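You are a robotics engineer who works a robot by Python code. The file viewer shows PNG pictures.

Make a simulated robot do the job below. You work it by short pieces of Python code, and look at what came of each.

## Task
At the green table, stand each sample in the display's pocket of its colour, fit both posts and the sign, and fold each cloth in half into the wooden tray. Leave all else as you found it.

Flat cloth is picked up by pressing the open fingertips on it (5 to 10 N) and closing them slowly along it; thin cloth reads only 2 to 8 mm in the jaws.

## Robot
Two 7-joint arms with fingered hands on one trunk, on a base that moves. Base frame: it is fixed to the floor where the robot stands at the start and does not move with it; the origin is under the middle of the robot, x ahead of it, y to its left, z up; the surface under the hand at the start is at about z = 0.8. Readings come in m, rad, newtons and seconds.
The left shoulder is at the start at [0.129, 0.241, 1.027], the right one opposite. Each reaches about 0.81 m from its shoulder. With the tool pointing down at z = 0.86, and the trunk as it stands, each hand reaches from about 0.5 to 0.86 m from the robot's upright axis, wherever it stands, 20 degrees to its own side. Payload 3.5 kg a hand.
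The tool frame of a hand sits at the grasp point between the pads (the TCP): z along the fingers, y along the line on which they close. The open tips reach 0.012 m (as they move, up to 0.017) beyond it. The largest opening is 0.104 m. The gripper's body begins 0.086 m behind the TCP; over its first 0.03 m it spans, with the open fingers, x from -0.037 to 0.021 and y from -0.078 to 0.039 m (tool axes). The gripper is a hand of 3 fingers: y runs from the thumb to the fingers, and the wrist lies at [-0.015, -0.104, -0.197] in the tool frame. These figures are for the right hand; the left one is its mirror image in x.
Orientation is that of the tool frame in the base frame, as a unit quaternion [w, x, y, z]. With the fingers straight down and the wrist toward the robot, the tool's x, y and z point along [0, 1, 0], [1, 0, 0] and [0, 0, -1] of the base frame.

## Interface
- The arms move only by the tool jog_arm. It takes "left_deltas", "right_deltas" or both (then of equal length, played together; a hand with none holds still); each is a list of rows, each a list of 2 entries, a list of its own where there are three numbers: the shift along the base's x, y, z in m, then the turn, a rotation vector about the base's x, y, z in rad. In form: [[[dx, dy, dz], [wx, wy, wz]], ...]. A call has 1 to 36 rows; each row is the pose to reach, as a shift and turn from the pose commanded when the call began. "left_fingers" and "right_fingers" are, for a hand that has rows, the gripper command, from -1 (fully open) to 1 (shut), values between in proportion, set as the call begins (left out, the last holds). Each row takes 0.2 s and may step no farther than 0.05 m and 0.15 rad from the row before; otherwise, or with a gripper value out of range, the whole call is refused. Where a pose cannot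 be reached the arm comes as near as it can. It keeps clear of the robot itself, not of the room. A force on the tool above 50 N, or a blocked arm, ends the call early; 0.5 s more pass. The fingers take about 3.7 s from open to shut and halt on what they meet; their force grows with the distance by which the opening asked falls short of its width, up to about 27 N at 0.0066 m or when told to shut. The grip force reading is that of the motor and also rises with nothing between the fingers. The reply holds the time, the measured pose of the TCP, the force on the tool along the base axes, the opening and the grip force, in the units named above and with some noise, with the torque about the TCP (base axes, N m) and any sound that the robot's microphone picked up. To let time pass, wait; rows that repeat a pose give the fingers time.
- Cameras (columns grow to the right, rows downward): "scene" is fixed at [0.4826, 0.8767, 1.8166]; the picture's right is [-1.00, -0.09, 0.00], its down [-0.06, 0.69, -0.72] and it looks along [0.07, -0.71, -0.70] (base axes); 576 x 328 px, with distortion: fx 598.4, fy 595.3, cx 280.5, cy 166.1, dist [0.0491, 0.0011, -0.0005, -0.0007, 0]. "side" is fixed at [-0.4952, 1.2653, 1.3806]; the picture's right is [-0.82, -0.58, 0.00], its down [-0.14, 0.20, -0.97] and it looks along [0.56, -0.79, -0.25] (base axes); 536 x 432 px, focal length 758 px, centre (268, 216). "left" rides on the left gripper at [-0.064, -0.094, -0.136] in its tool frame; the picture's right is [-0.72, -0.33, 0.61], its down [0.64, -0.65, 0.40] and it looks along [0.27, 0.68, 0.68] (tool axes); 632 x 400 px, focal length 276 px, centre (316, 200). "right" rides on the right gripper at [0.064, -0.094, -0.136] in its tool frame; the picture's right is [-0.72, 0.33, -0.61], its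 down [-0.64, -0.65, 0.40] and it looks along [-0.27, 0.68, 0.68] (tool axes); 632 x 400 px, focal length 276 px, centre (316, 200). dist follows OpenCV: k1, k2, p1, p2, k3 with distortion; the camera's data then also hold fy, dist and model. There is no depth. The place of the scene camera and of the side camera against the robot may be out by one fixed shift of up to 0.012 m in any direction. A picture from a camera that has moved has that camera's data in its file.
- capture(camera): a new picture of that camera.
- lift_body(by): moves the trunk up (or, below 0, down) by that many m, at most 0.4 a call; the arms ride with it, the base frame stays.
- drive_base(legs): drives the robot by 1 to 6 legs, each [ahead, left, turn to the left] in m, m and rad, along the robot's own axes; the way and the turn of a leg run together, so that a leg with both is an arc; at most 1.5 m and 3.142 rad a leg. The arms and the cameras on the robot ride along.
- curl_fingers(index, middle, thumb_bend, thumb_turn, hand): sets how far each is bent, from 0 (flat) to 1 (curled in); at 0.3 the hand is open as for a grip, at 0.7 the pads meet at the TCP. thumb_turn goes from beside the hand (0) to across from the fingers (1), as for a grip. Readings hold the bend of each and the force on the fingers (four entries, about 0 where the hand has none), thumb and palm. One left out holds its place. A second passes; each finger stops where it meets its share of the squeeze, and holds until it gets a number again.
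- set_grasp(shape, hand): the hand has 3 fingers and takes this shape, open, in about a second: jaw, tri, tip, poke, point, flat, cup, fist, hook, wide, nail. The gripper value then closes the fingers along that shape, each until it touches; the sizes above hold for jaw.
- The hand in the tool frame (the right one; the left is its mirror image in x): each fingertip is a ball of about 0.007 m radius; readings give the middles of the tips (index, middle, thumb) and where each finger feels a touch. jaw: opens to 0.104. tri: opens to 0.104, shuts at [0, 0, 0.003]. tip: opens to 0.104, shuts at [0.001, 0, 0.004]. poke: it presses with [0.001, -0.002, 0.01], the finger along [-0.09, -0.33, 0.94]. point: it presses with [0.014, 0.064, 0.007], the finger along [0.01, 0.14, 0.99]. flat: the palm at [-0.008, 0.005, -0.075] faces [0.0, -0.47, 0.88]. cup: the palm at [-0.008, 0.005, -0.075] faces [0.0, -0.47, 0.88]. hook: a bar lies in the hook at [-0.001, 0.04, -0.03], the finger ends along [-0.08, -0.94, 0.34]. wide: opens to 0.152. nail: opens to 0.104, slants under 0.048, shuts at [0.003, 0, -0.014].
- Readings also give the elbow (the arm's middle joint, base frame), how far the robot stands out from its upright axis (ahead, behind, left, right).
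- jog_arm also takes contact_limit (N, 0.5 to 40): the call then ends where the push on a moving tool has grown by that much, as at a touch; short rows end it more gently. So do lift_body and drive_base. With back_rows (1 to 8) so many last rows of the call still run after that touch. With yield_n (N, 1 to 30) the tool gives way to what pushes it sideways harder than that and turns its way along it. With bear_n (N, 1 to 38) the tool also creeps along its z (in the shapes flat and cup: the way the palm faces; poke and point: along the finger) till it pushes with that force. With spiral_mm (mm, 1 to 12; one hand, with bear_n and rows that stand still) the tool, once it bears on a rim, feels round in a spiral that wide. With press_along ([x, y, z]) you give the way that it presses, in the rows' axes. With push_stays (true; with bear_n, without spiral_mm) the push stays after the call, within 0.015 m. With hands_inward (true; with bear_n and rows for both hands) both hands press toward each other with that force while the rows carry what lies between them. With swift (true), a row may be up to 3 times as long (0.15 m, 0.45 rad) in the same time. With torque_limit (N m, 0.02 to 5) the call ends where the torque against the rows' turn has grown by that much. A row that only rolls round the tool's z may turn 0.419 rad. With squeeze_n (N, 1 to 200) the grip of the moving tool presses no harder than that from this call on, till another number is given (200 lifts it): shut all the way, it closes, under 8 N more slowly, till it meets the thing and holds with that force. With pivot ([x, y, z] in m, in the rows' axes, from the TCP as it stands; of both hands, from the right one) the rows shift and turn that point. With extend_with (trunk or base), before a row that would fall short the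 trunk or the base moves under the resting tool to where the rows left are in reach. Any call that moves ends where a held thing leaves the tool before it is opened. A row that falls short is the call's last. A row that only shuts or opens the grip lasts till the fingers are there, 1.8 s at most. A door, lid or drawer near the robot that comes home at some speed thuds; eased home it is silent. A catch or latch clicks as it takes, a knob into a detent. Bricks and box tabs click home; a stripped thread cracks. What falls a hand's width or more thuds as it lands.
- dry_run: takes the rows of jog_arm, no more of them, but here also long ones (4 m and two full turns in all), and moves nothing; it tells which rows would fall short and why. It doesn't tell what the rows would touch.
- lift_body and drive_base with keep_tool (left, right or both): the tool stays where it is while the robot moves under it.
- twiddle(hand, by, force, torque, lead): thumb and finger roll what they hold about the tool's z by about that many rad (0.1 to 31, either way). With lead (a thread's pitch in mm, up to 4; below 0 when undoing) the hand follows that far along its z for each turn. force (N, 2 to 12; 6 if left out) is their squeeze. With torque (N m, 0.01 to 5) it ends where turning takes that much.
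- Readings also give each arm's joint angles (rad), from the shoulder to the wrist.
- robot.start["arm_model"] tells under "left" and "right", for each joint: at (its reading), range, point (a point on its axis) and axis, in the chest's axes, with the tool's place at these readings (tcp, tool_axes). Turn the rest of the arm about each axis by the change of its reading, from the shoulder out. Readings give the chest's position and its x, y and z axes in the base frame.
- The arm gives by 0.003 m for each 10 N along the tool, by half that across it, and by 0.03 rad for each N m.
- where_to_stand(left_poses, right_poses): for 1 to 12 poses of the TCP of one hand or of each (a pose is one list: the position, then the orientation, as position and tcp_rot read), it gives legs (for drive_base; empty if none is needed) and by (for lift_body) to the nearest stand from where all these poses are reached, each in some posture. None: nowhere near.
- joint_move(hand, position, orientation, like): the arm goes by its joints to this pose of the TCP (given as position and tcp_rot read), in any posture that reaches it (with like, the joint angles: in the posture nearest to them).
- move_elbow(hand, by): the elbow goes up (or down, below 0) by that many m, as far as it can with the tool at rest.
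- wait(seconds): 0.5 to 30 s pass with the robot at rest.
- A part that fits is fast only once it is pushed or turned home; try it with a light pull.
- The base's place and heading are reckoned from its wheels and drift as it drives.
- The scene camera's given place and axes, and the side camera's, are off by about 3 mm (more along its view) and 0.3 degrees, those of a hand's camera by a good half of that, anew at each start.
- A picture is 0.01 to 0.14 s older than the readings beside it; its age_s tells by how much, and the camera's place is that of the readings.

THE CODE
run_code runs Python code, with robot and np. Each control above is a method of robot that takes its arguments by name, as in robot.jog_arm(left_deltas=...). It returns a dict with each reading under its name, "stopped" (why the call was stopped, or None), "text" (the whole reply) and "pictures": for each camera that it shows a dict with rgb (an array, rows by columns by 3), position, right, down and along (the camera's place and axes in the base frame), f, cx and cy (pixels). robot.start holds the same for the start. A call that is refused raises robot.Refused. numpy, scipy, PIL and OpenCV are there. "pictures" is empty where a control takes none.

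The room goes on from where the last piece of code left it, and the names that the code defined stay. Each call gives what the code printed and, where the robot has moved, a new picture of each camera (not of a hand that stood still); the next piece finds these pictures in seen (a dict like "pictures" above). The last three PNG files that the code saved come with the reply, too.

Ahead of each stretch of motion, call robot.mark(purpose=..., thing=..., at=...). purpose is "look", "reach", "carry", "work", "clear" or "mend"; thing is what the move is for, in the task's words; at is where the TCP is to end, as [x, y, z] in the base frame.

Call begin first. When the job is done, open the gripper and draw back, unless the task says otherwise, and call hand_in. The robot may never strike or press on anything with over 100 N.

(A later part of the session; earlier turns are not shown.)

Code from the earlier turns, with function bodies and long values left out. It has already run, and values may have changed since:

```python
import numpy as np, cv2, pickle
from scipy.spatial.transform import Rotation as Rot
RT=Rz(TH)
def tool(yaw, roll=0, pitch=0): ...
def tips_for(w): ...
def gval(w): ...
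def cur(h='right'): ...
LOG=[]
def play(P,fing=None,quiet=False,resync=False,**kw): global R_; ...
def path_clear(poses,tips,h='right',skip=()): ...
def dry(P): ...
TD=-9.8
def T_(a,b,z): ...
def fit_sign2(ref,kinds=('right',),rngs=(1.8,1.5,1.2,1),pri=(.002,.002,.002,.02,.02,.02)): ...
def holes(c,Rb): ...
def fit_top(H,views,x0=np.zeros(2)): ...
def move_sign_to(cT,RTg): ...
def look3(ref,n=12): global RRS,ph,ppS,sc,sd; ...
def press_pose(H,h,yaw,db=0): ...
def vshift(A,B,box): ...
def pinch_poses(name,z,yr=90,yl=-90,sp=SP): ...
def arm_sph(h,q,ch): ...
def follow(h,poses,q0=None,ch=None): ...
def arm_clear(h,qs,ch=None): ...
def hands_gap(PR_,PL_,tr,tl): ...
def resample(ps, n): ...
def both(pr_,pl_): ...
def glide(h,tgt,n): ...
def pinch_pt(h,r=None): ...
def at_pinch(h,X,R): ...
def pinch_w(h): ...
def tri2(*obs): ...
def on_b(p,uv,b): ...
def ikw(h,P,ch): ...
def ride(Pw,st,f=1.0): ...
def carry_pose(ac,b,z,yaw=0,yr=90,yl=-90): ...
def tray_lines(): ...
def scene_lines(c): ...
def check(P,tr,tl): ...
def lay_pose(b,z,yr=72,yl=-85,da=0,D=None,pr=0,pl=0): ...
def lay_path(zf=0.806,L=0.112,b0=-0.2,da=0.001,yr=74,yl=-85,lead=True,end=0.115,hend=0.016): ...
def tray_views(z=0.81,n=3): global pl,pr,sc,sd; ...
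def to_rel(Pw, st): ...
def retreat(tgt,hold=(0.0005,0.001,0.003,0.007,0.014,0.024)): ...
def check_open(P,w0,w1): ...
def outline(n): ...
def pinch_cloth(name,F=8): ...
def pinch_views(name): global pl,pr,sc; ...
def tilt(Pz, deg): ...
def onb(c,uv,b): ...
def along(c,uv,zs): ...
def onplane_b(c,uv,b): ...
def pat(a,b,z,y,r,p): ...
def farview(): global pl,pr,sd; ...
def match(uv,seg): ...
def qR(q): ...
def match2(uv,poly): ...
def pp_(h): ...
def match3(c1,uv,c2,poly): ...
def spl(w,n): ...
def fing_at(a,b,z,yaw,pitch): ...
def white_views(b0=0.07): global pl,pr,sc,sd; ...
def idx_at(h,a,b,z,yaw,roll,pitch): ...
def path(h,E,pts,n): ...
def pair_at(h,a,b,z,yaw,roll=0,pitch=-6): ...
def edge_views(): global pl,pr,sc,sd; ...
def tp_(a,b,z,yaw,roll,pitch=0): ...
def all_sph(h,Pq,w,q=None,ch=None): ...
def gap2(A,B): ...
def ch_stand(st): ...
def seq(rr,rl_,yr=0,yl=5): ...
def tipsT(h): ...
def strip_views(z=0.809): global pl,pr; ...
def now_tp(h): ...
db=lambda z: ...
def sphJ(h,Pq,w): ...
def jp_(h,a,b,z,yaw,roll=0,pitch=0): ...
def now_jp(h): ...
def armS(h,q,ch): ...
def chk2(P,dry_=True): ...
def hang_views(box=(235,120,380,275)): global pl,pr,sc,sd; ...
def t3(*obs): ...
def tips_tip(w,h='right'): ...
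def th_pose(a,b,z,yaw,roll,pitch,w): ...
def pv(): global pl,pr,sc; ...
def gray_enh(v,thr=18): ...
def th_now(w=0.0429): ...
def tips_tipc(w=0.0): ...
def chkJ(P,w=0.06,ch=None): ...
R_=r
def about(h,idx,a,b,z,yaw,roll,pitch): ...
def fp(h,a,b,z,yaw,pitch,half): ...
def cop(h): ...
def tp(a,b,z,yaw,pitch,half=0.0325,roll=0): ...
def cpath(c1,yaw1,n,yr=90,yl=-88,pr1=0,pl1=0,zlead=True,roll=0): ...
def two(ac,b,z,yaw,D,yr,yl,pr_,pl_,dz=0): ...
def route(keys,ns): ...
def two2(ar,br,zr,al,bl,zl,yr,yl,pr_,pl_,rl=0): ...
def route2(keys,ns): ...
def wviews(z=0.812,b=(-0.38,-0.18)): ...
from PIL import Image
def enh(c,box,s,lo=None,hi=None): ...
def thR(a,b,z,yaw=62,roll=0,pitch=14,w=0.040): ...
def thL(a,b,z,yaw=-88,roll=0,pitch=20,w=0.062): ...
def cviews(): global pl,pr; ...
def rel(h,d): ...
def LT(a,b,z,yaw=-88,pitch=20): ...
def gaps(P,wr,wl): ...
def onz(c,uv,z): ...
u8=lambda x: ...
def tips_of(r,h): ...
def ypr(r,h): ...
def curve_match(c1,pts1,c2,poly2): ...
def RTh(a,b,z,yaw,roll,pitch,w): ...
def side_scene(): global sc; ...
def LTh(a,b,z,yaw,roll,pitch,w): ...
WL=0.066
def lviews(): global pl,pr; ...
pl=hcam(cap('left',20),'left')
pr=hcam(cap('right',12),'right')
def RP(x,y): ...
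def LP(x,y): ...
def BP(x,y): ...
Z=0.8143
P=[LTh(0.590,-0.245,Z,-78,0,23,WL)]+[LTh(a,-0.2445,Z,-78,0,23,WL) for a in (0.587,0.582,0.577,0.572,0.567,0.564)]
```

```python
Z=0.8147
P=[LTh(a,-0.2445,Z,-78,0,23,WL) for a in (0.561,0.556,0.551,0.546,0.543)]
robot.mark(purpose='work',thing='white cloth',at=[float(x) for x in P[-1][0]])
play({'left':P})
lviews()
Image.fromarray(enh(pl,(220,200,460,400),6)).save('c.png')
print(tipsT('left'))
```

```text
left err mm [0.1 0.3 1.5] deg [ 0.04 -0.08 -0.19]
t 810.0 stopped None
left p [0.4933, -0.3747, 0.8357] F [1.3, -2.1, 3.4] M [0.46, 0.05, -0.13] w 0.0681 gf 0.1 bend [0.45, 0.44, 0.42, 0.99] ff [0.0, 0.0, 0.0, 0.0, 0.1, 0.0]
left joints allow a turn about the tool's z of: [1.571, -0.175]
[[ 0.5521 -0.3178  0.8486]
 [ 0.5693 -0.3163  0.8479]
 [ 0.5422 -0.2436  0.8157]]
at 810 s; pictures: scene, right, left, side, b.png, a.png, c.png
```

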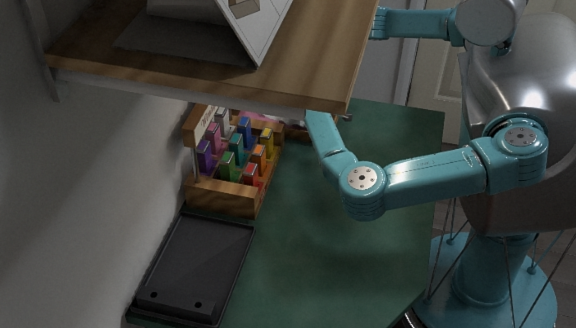

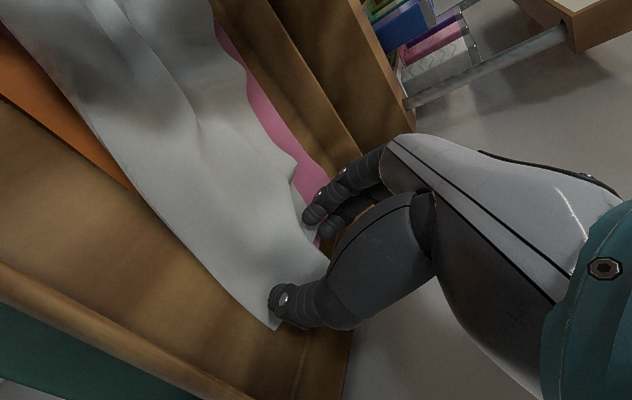

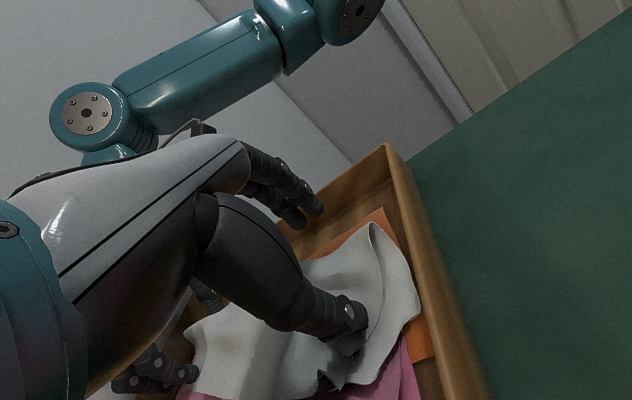

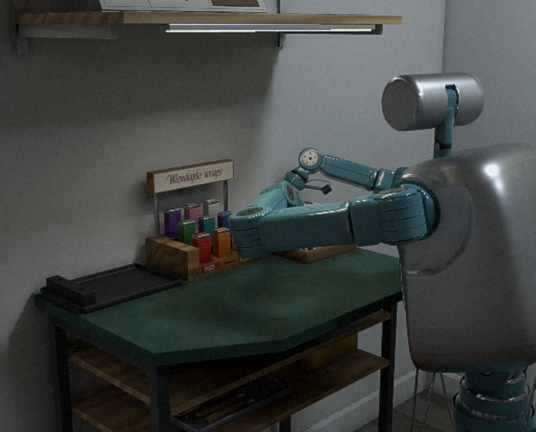

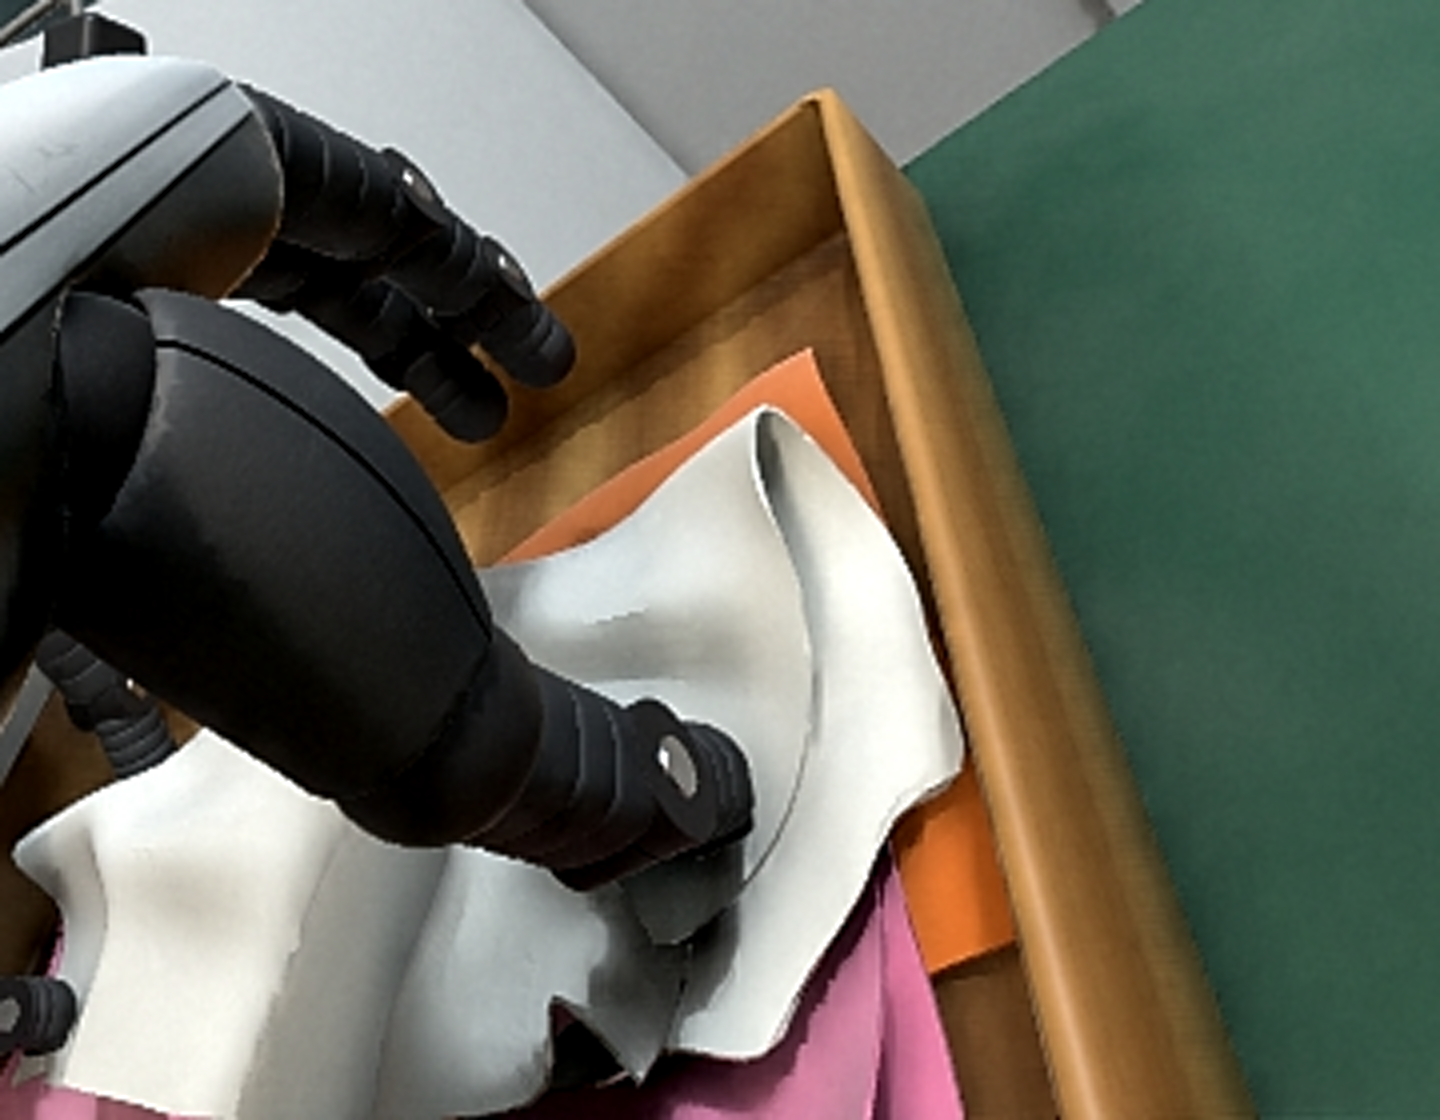

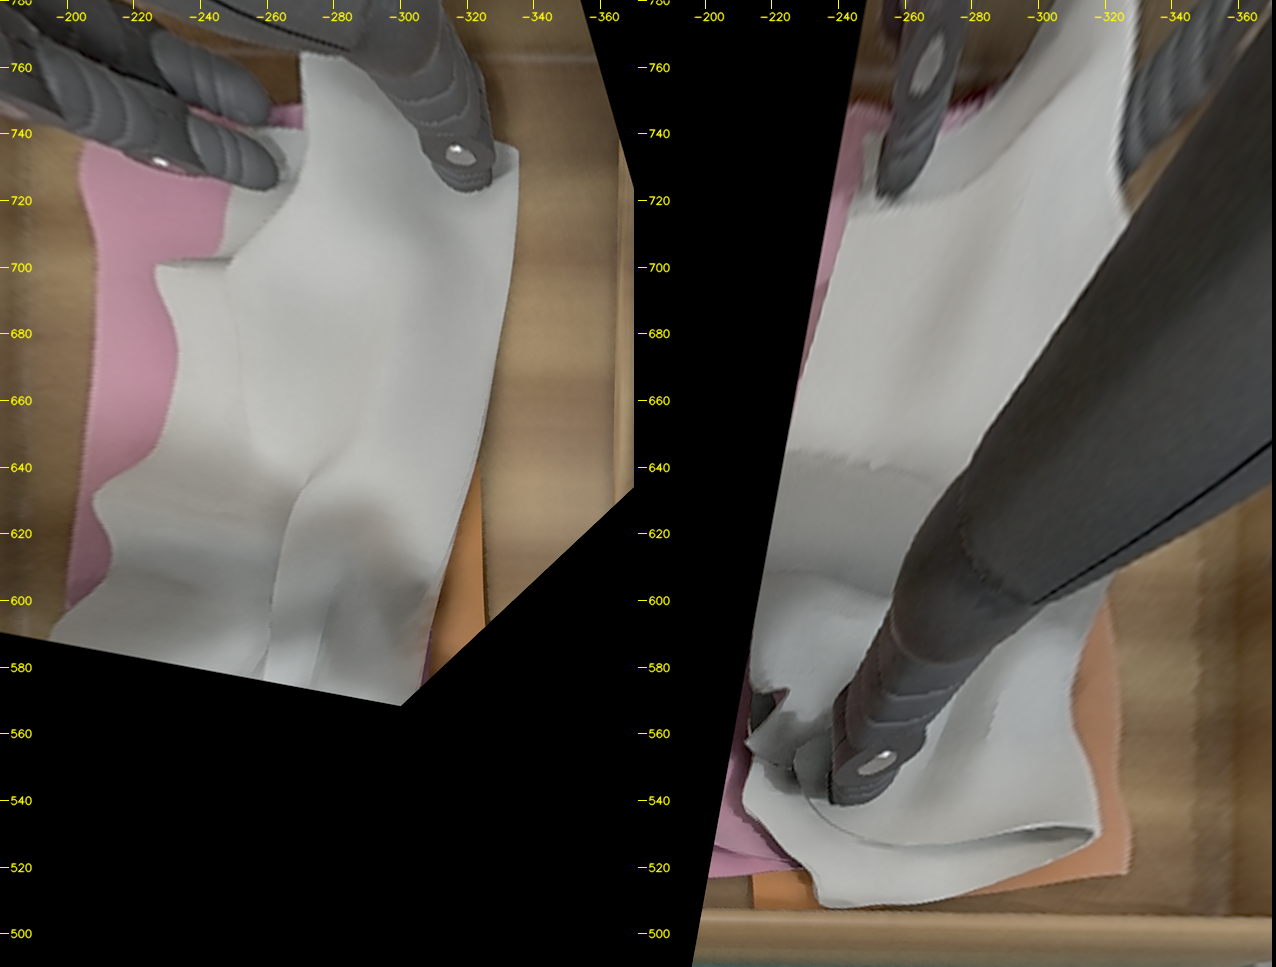

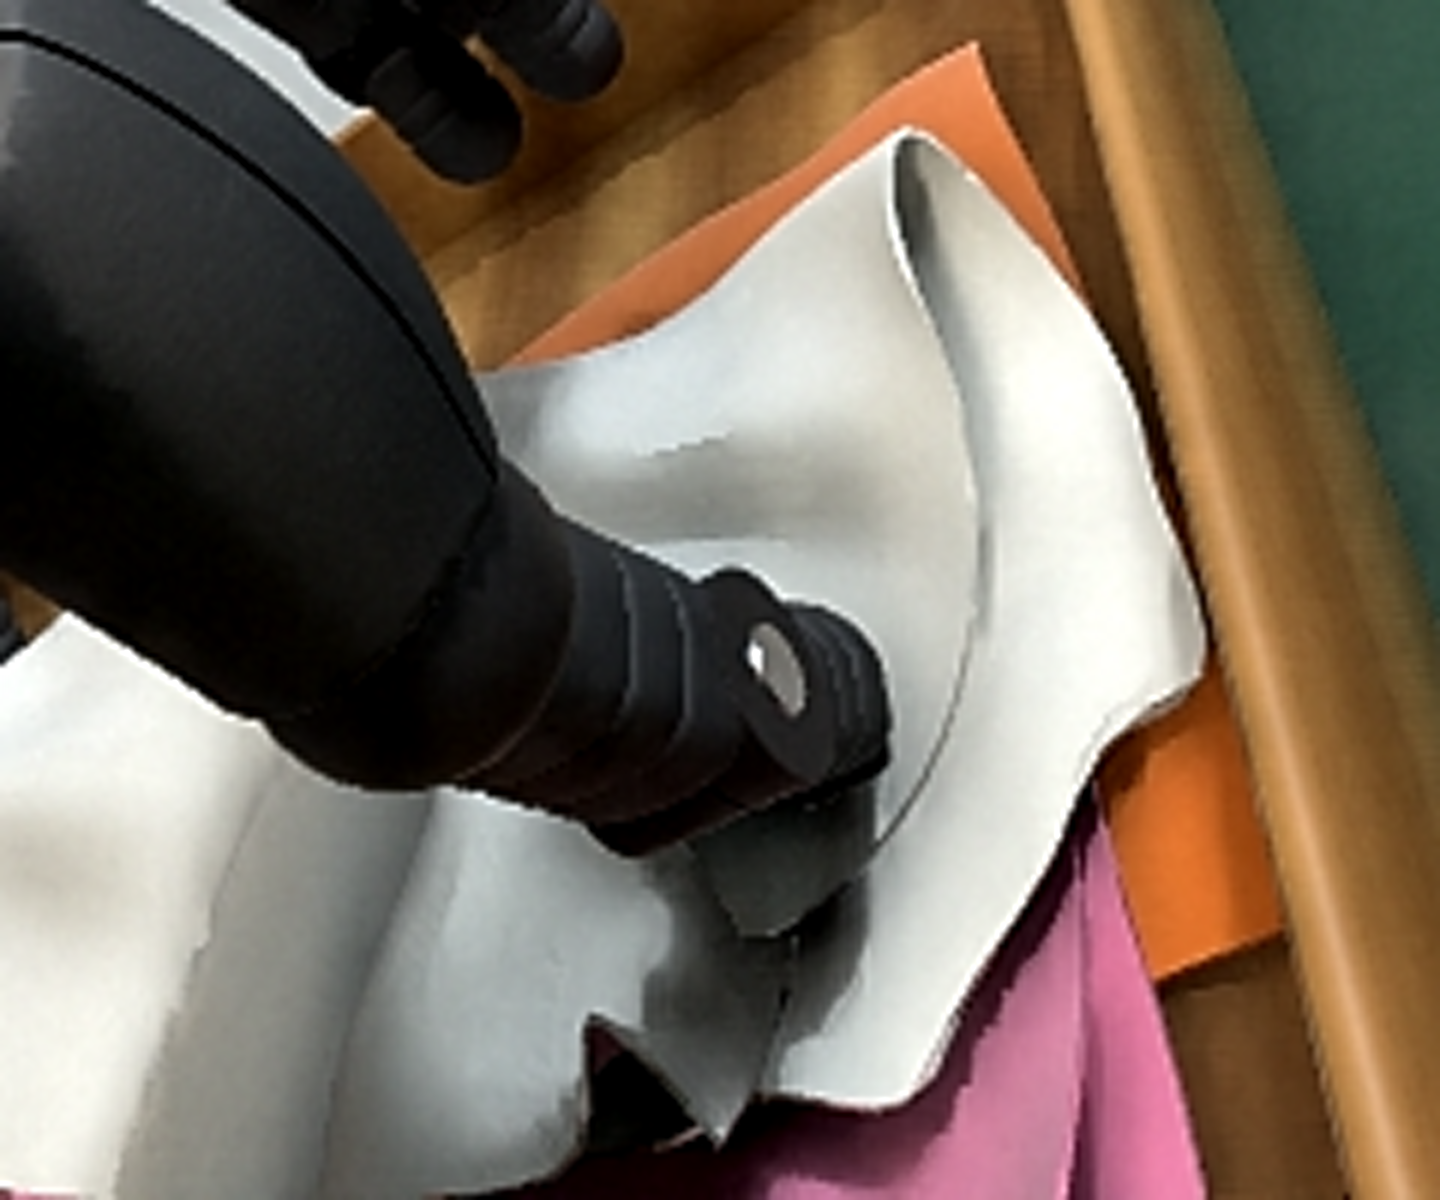

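```python
print(tipsT('right'))
print(R_['text'][:2500])
Image.fromarray(enh(pr,(60,0,420,360),4)).save('c.png')
for r in LOG[-8:]:
    try: print(round(r['time'],1) if 'time' in r else list(r.keys())[:20])
    except Exception as e: print(e)
```

```text
[[ 0.729  -0.2585  0.8148]
 [ 0.7445 -0.2601  0.819 ]
 [ 0.7306 -0.32    0.8152]]
t: 810.0
left_position: [0.4933, -0.3747, 0.8357]
left_tcp_rot: [0.199, 0.98, 0.016, 0.004]
left_wrist_force: [1.3, -2.1, 3.4]
left_moment: [0.46, 0.05, -0.13]
left_grip_width: 0.0681
left_grip_force: 0.1
left_shape: jaw
left_bend: [0.45, 0.44, 0.42, 0.99]
left_finger forces: [0.0, 0.0, 0.0, 0.0, 0.1, 0.0]
left_fingertips: [[-0.0063, 0.0403, 0.003], [0.0108, 0.0418, 0.0045], [-0.0009, -0.0413, 0.0042]]
left_joint angles: [1.656, 0.325, -1.442, 1.569, 1.785, -0.641, -0.497]
left_elbow: [0.388, 0.054, 0.967]
right_position: [0.6697, -0.4161, 0.8188]
right_tcp_rot: [0.127, 0.119, 0.985, 0.007]
right_wrist_force: [1.1, 1.8, 4.2]
right_moment: [0.03, 0.13, 0.05]
right_grip_width: 0.0477
right_grip_force: 1.5
right_shape: jaw
right_bend: [0.51, 0.52, 0.52, 1.0]
right_finger forces: [0.0, 0.0, 0.0, 0.1, 0.0, 0.1]
right_fingertips: [[0.0055, 0.0306, 0.0041], [-0.0107, 0.0301, 0.0039], [-0.0005, -0.0306, 0.0025]]
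right_joint angles: [1.531, 0.468, -0.92, 1.101, 1.464, -1.227, -0.993]
right_elbow: [0.353, -0.611, 0.949]
left joints allow a turn about the tool's z of: [1.571, -0.175]
trunk travel left (down, up): [-0.128, 0.626]
robot x, y, heading: [-0.0325, -0.2451, -0.026]
stands out: [0.74, 0.24, 0.37, 0.43]
chest position: [0.0729, -0.2487, 1.0345]
chest axes: [[0.9526, -0.0216, -0.3035], [0.0226, 0.9997, -0.0002], [0.3034, -0.0067, 0.9528]]
['stopped', 'text', 't', 'left_position', 'left_tcp_rot', 'left_wrist_force', 'left_moment', 'left_grip_width', 'left_grip_force', 'left_shape', 'left_bend', 'left_finger forces', 'left_fingertips', 'left_joint angles', 'left_elbow', 'right_position', 'right_tcp_rot', 'right_wrist_force', 'right_moment', 'right_grip_width']
['stopped', 'text', 't', 'left_position', 'left_tcp_rot', 'left_wrist_force', 'left_mean force', 'left_moment', 'left_grip_width', 'left_grip_force', 'left_shape', 'left_bend', 'left_finger forces', 'left_fingertips', 'left_joint angles', 'left_elbow', 'right_position', 'right_tcp_rot', 'right_wrist_force', 'right_mean force']
['stopped', 'text', 't', 'left_position', 'left_tcp_rot', 'left_wrist_force', 'left_moment', 'left_grip_width', 'left_grip_force', 'left_shape', 'left_bend', 'left_finger forces', 'left_fingertips', 'left_joint angles', 'left_elbow', 'right_position', 'right_tcp_rot', 'right_wrist_force', 'right_moment', 'right_grip_width']
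['stopped', 'text', 't', 'left_position', 'left_tcp_rot', 'left_wrist_force', 'left_moment', 'left_grip_width', 'left_grip_force', 'left_shape', 'left_bend', 'left_finger forces', 'left_fingertips', 'left_joint angles', 'left_elbow', 'right_position', 'right_tcp_rot', 'right_wrist_force', 'right_moment', 'right_grip_width']
['stopped', 'text', 't', 'left_position', 'left_tcp_rot', 'left_wrist_force', 'left_moment', 'left_grip_width', 'left_grip_force', 'left_shape', 'left_bend', 'left_finger forces', 'left_fingertips', 'left_joint angles', 'left_elbow', 'right_position', 'right_tcp_rot', 'right_wrist_force', 'right_moment', 'right_grip_width']
['stopped', 'text', 't', 'left_position', 'left_tcp_rot', 'left_wrist_force', 'left_moment', 'left_grip_width', 'left_grip_force', 'left_shape', 'left_bend', 'left_finger forces', 'left_fingertips', 'left_joint angles', 'left_elbow', 'right_position', 'right_tcp_rot', 'right_wrist_force', 'right_moment', 'right_grip_width']
['stopped', 'text', 't', 'left_position', 'left_tcp_rot', 'left_wrist_force', 'left_moment', 'left_grip_width', 'left_grip_force', 'left_shape', 'left_bend', 'left_finger forces', 'left_fingertips', 'left_joint angles', 'left_elbow', 'right_position', 'right_tcp_rot', 'right_wrist_force', 'right_moment', 'right_grip_width']
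['stopped', 'text', 't', 'left_position', 'left_tcp_rot', 'left_wrist_force', 'left_moment', 'left_grip_width', 'left_grip_force', 'left_shape', 'left_bend', 'left_finger forces', 'left_fingertips', 'left_joint angles', 'left_elbow', 'right_position', 'right_tcp_rot', 'right_wrist_force', 'right_moment', 'right_grip_width']
at 810 s; pictures: c.png
```

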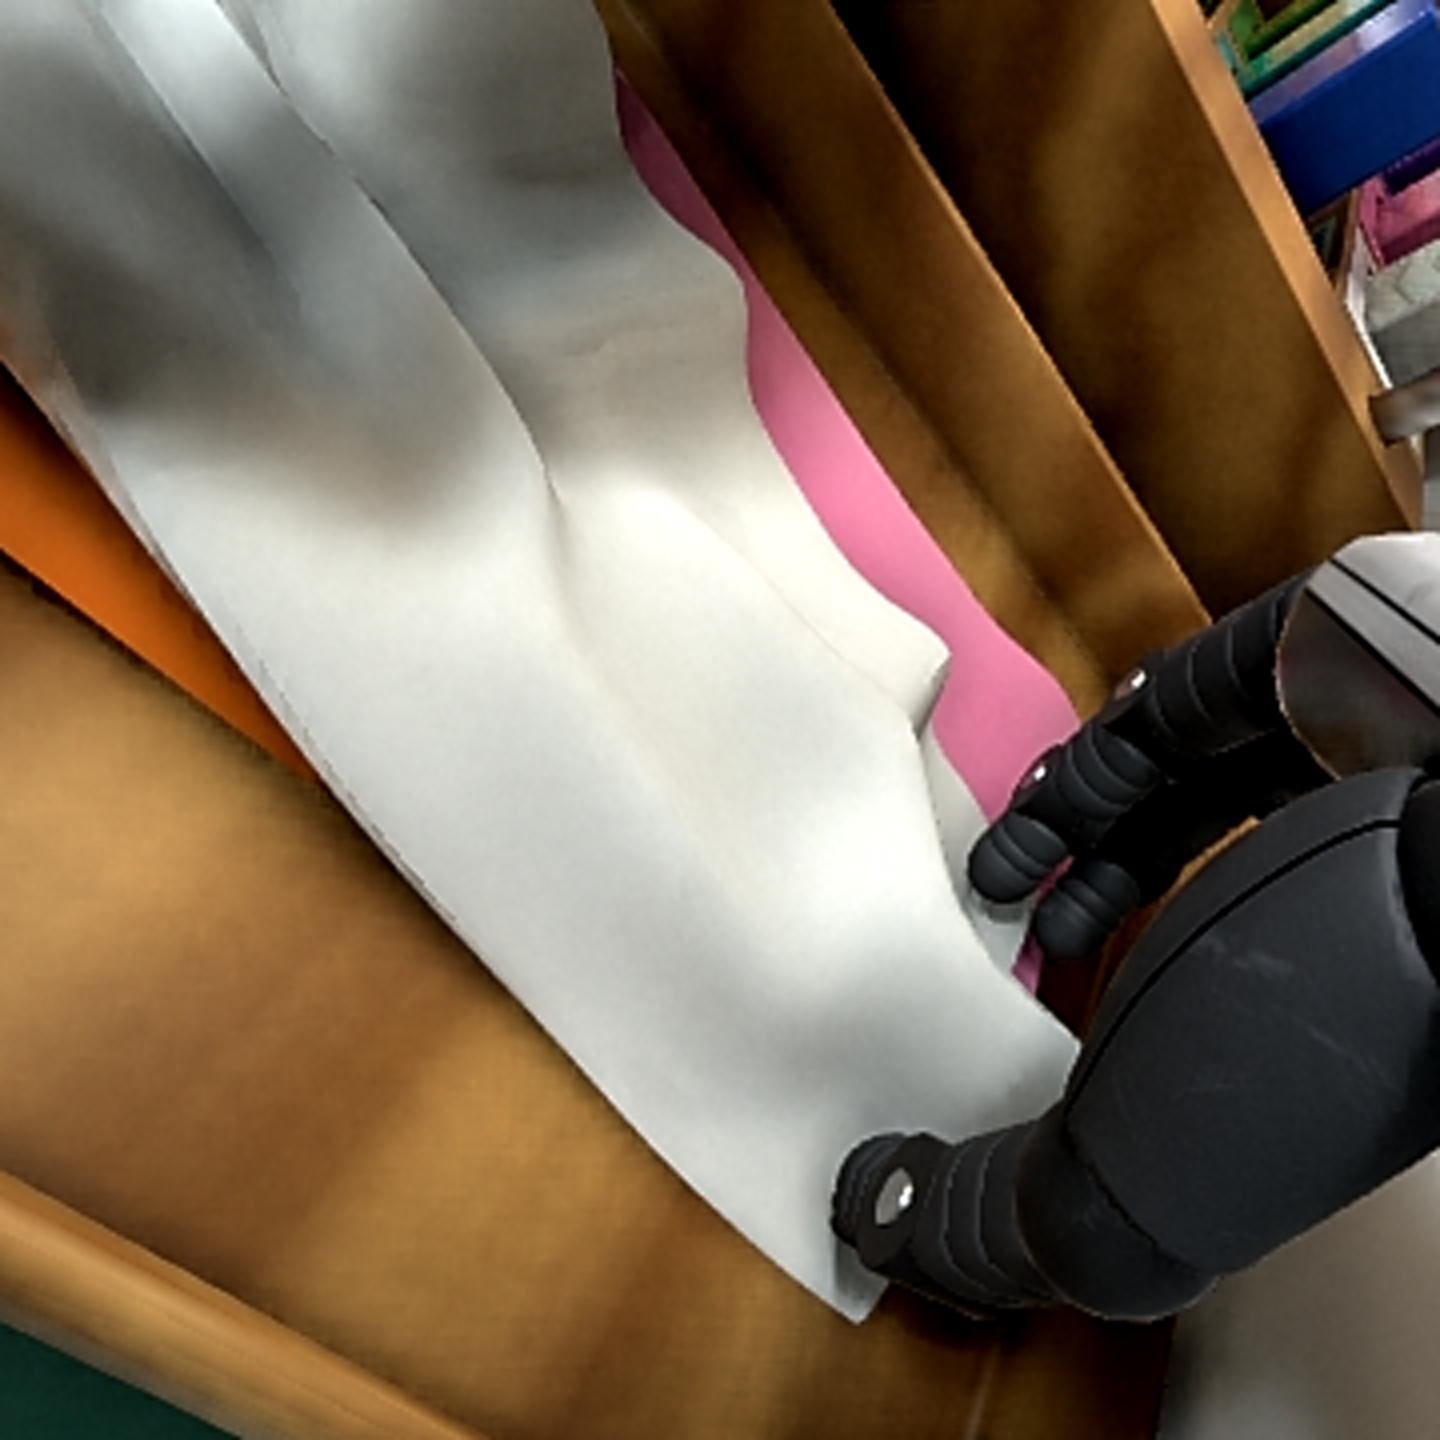

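```python
Z=0.8151
pr0=cur('right')
P=[LTh(0.543,-0.2445,0.8147,-78,0,23,WL)]*4+[LTh(a,b,Z,-78,0,23,WL) for a,b in ((0.540,-0.2455),(0.536,-0.247),(0.532,-0.2485),(0.529,-0.2495))]
robot.mark(purpose='work',thing='white cloth',at=[float(x) for x in P[-1][0]])
play({'left':P,'right':[pr0]*len(P)},{'right':gval(0.070)})
lviews()
Image.fromarray(enh(pl,(220,200,460,400),6)).save('c.png')
print(tipsT('left')); print(tipsT('right'))
```

```text
left err mm [-0.7  0.8  0.9] deg [ 0.04 -0.08 -0.19]
right err mm [-0.9  0.9  2.2] deg [ 0.21 -0.43 -0.12]
t 813.1 stopped None
left p [0.4778, -0.3768, 0.8355] F [1.3, -2.4, 2.3] M [0.43, 0.09, -0.15] w 0.0636 gf 0.2 bend [0.45, 0.44, 0.47, 0.99] ff [0.0, 0.0, 0.1, 0.0, 0.0, 0.0]
right p [0.6696, -0.4161, 0.819] F [0.8, 0.1, 0.2] M [-0.02, 0.06, 0.03] w 0.069 gf 0.0 bend [0.43, 0.43, 0.44, 0.99] ff [0.0, 0.0, 0.1, 0.0, 0.0, 0.1]
left joints allow a turn about the tool's z of: [2.443, 0.0] | right joints allow a turn about the tool's z of: [2.094, -0.524]
[[ 0.5372 -0.3226  0.8484]
 [ 0.5544 -0.321   0.8477]
 [ 0.5278 -0.2475  0.8177]]
[[ 0.7289 -0.247   0.8162]
 [ 0.7462 -0.2483  0.8203]
 [ 0.7298 -0.3326  0.8141]]
at 813 s; pictures: scene, right, left, side, b.png, a.png, c.png
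```

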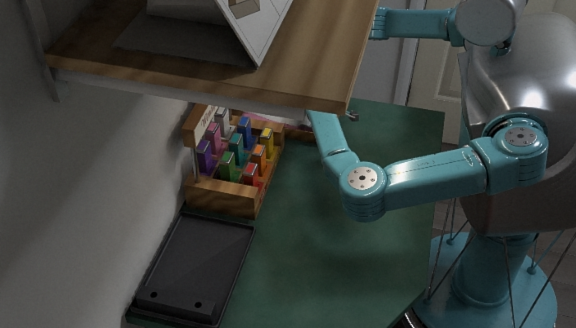

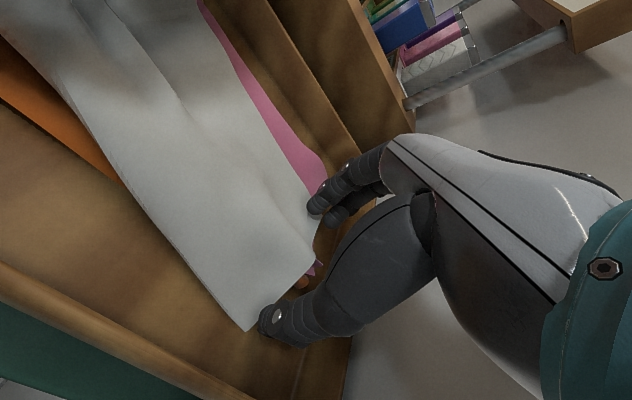

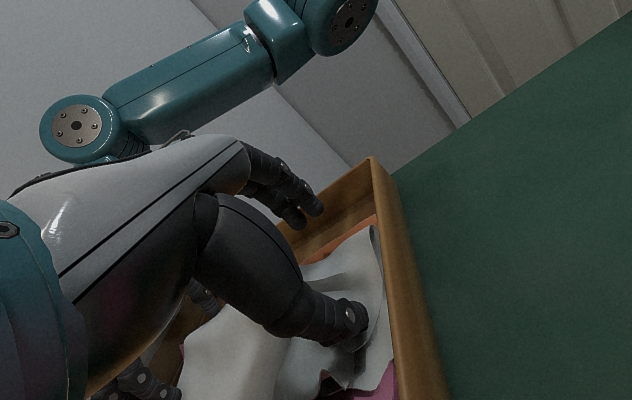

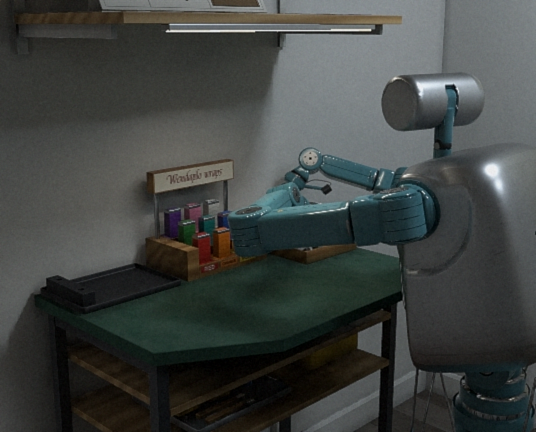

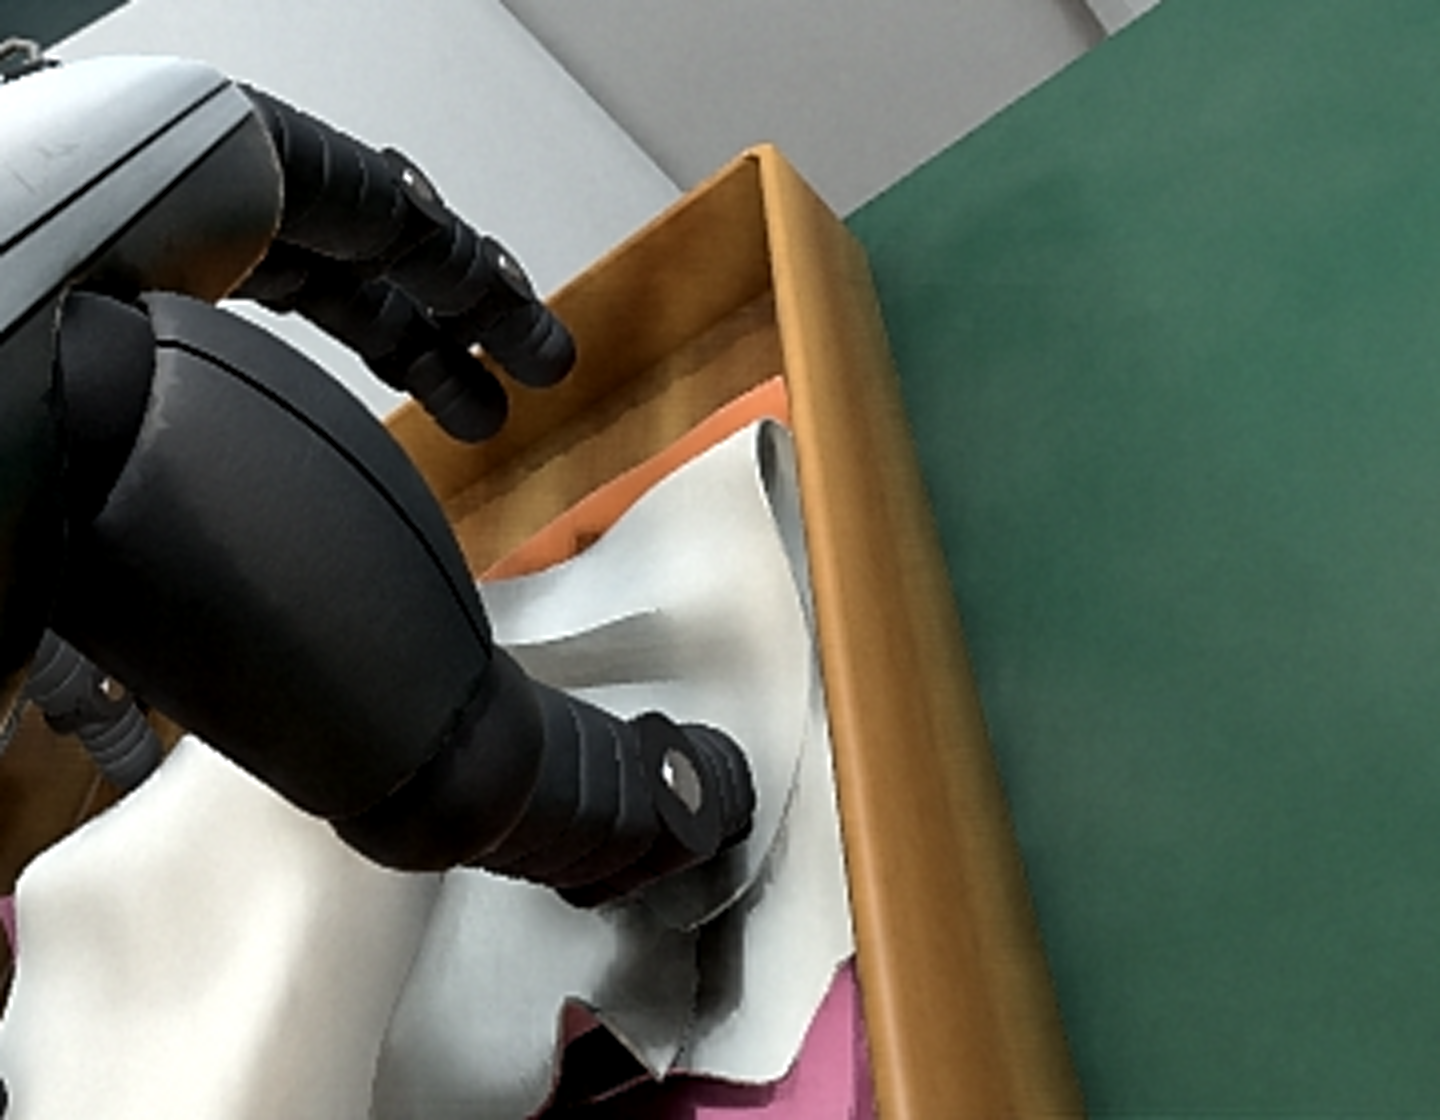

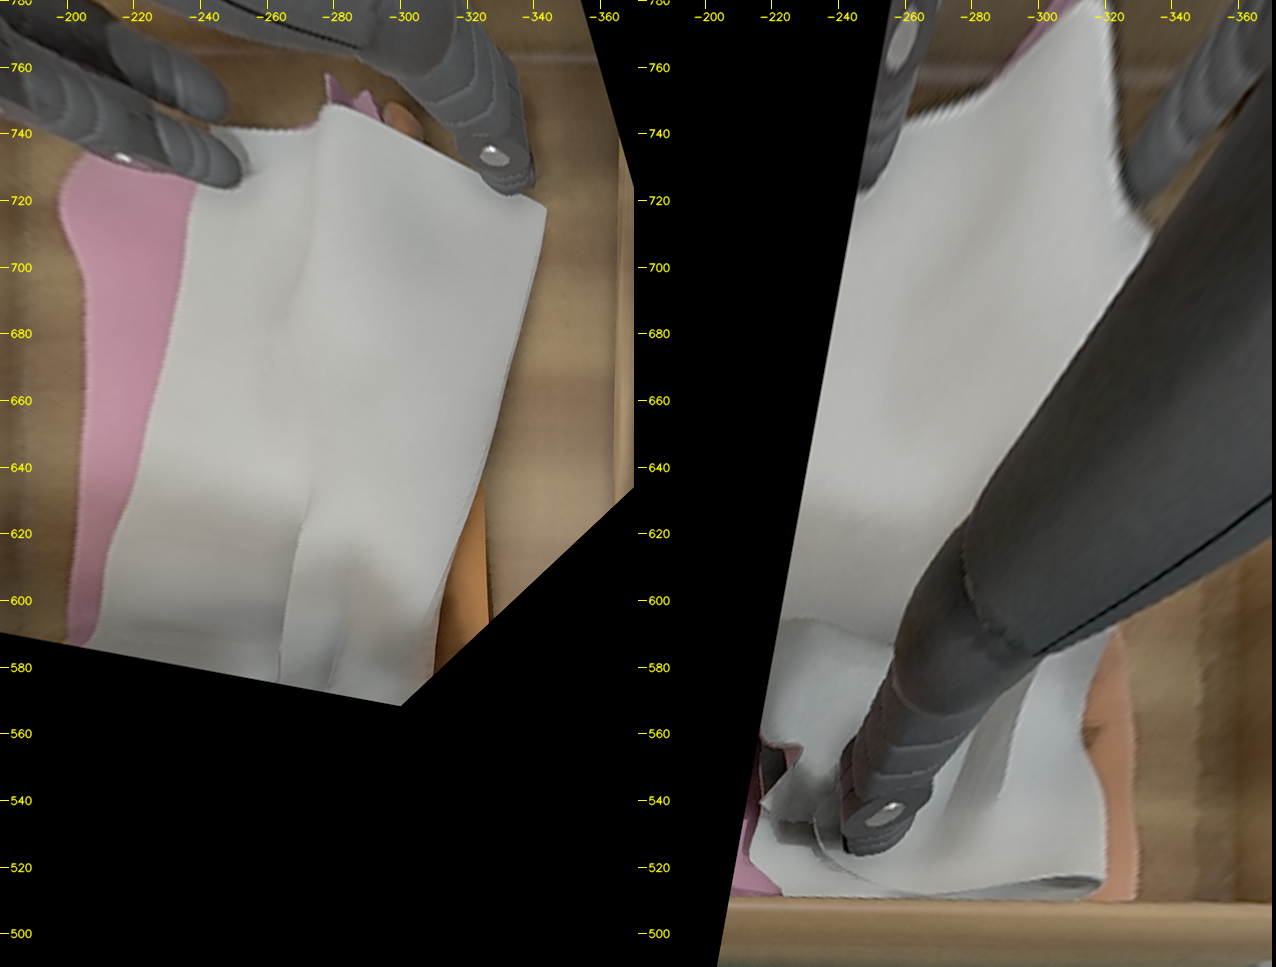

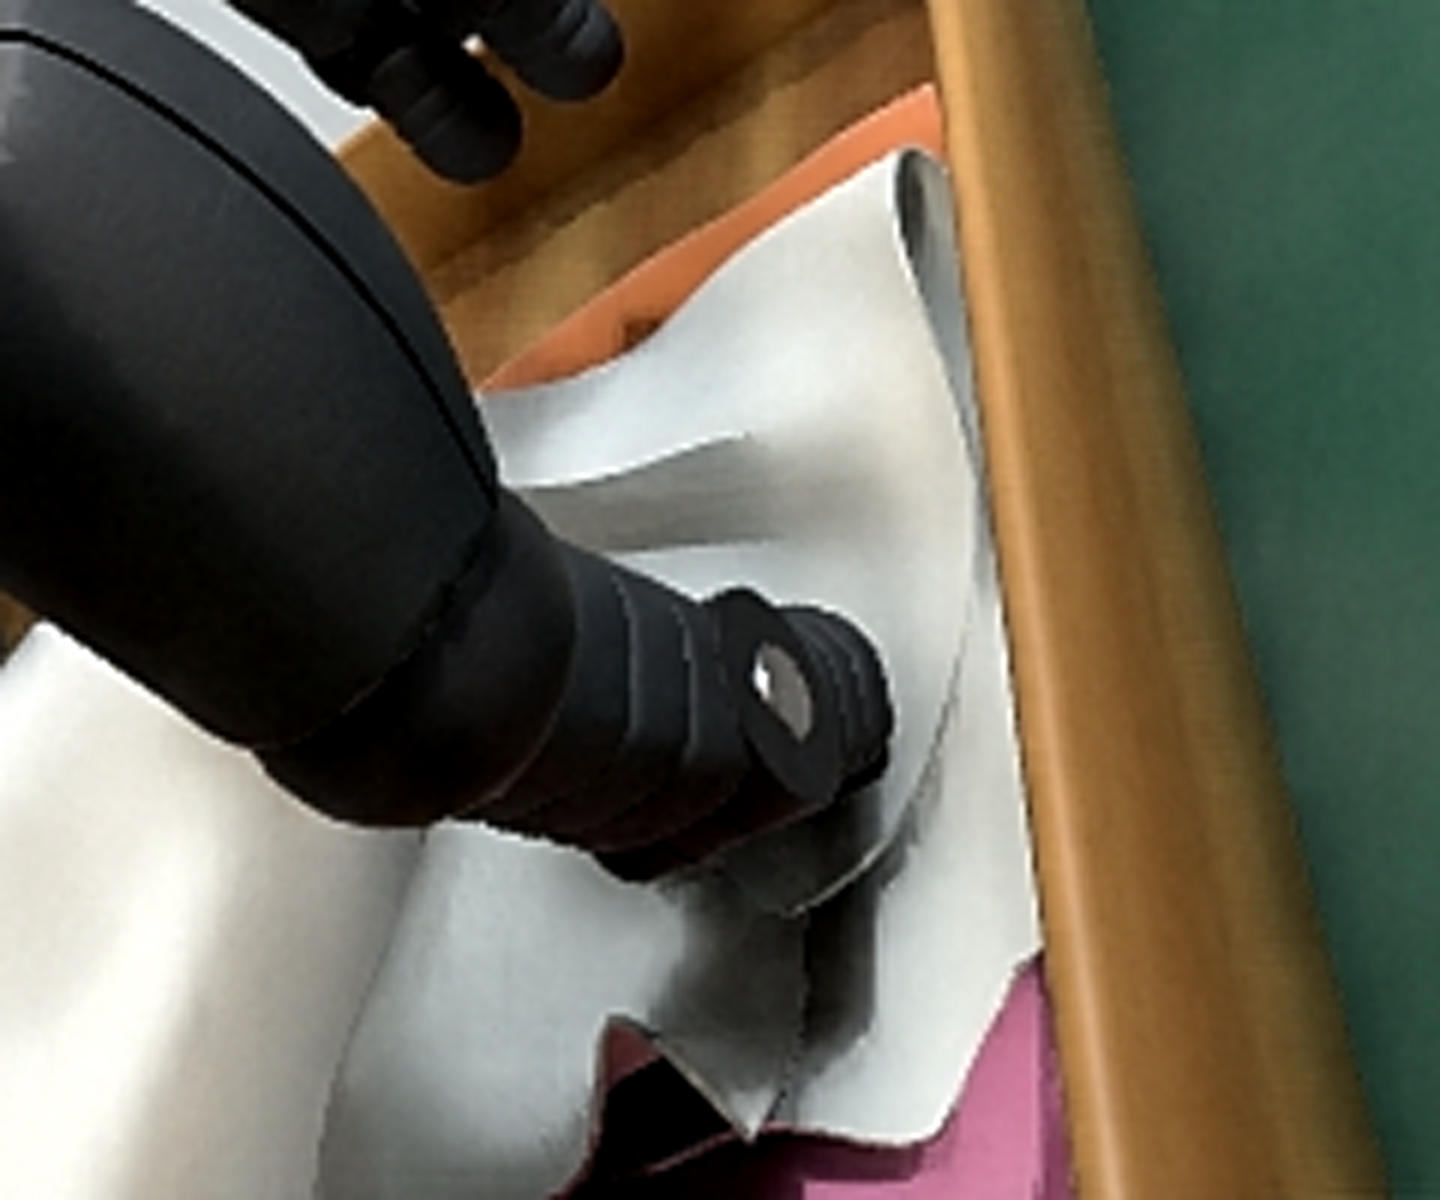

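```python
p0,R0=cur('right'); gI=np.array(R_['right_fingertips'][0])
I0=(p0+R0@gI)@RT; print('index cmd',I0.round(4))
print(np.degrees(Rot.from_matrix(R0@tool(TD+86,14,2.4).T).as_rotvec()).round(2))
def RIx(a,b,z,yaw,roll,pitch):
    R=tool(TD+yaw,roll,pitch); return (T_(a,b,z)-R@gI,R)
zI=I0[2]; bI=I0[1]; aI=I0[0]
PR=[RIx(aI,bI,zI+0.001,86,14,-2.6),RIx(aI-0.004,bI,zI+0.001,86,14,-3.5),RIx(aI-0.010,bI,zI+0.001,86,14,-3.5),RIx(aI-0.015,bI,zI+0.0005,86,14,-3.5),RIx(aI-0.015,bI,zI-0.0018,86,14,-3.5),RIx(aI-0.015,bI,zI-0.0018,86,14,-3.5)]
for q in PR[::2]:
    print([((q[0]+q[1]@np.array(g))@RT).round(4).tolist() for g in R_['right_fingertips']])
print(dry({'right':PR}))
for y in (-78,-72,-66):
    print(y,dry({'left':[LTh(0.529,-0.2495,0.8151,-78+(y+78)*k/3,0,23,WL) for k in (1,2,3)]}))
```

```text
index cmd [ 0.7298 -0.2477  0.8138]
[ 0. -0.  0.]
[[0.7298, -0.2477, 0.8148], [0.7471, -0.249, 0.8188], [0.7291, -0.3332, 0.8204]]
[[0.7198, -0.2477, 0.8148], [0.7371, -0.249, 0.8188], [0.7188, -0.3331, 0.8217]]
[[0.7148, -0.2477, 0.812], [0.7321, -0.249, 0.816], [0.7138, -0.3331, 0.8189]]
every row is in reach
-78 every row is in reach
-72 every row is in reach
-66 every row is in reach
at 813 s; pictures: scene, side
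```

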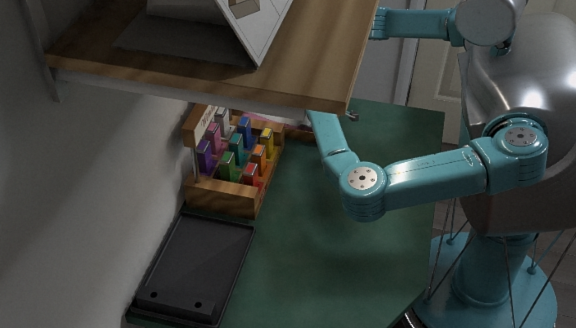

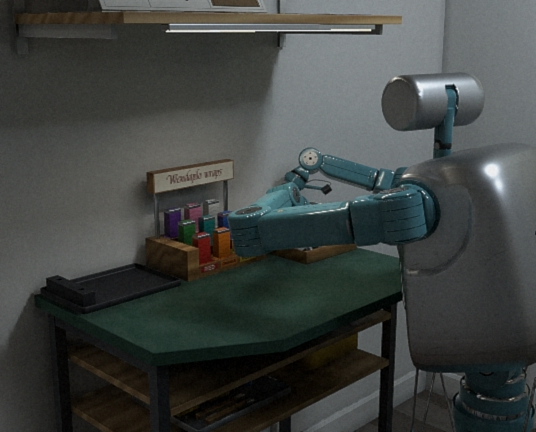

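```python
PL=[LTh(0.529,-0.2495,0.8151,y,0,23,WL) for y in (-77,-74.5,-71.5,-69,-68,-68)]
g=gaps({'left':PL,'right':PR},0.07,WL); print(g)
pc=path_clear(PL,tips_for(WL)*[-1,1,1],'left',skip=('table',)); print(pc)
if min(g[0])>15 and g[1][0]>8 and g[2][0]>8 and pc[0][0]>3:
    robot.mark(purpose='work',thing='white cloth',at=[float(x) for x in PR[-1][0]])
    play({'left':PL,'right':PR},{'right':gval(0.070)})
    lviews()
    Image.fromarray(enh(pl,(150,220,400,400),6)).save('c.png')
    print(tipsT('left')); print(tipsT('right'))
```

```text
([81, 77, 73, 70, 68, 68], (25, 'wall', 0), (61, 'blockR', 0))
((16.8, 'trayF', 'thumb1'), 4)
left err mm [-0.8  0.5  1.1] deg [ 0.04 -0.02 -0.13]
right err mm [-0.3  0.2  2.2] deg [ 0.18 -0.35 -0.09]
t 814.8 stopped None
left p [0.4839, -0.3763, 0.8357] F [0.3, -1.7, 3.2] M [0.45, 0.05, -0.01] w 0.066 gf 0.0 bend [0.45, 0.44, 0.44, 0.99] ff [0.1, 0.0, 0.0, 0.0, 0.1, 0.0]
right p [0.6545, -0.4136, 0.8214] F [3.1, -0.1, 4.8] M [0.12, 0.17, 0.01] w 0.0687 gf 0.0 bend [0.43, 0.43, 0.44, 0.99] ff [0.1, 0.1, 0.0, 0.1, 0.0, 0.0]
left joints allow a turn about the tool's z of: [0.0, 0.0] | right joints allow a turn about the tool's z of: [1.745, -0.698]
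[[ 0.5499 -0.3202  0.8487]
 [ 0.5665 -0.3156  0.8479]
 [ 0.5282 -0.2484  0.817 ]]
[[ 0.7158 -0.2475  0.814 ]
 [ 0.7319 -0.249   0.8184]
 [ 0.7134 -0.333   0.8209]]
at 815 s; pictures: scene, right, left, side, b.png, a.png, c.png
```

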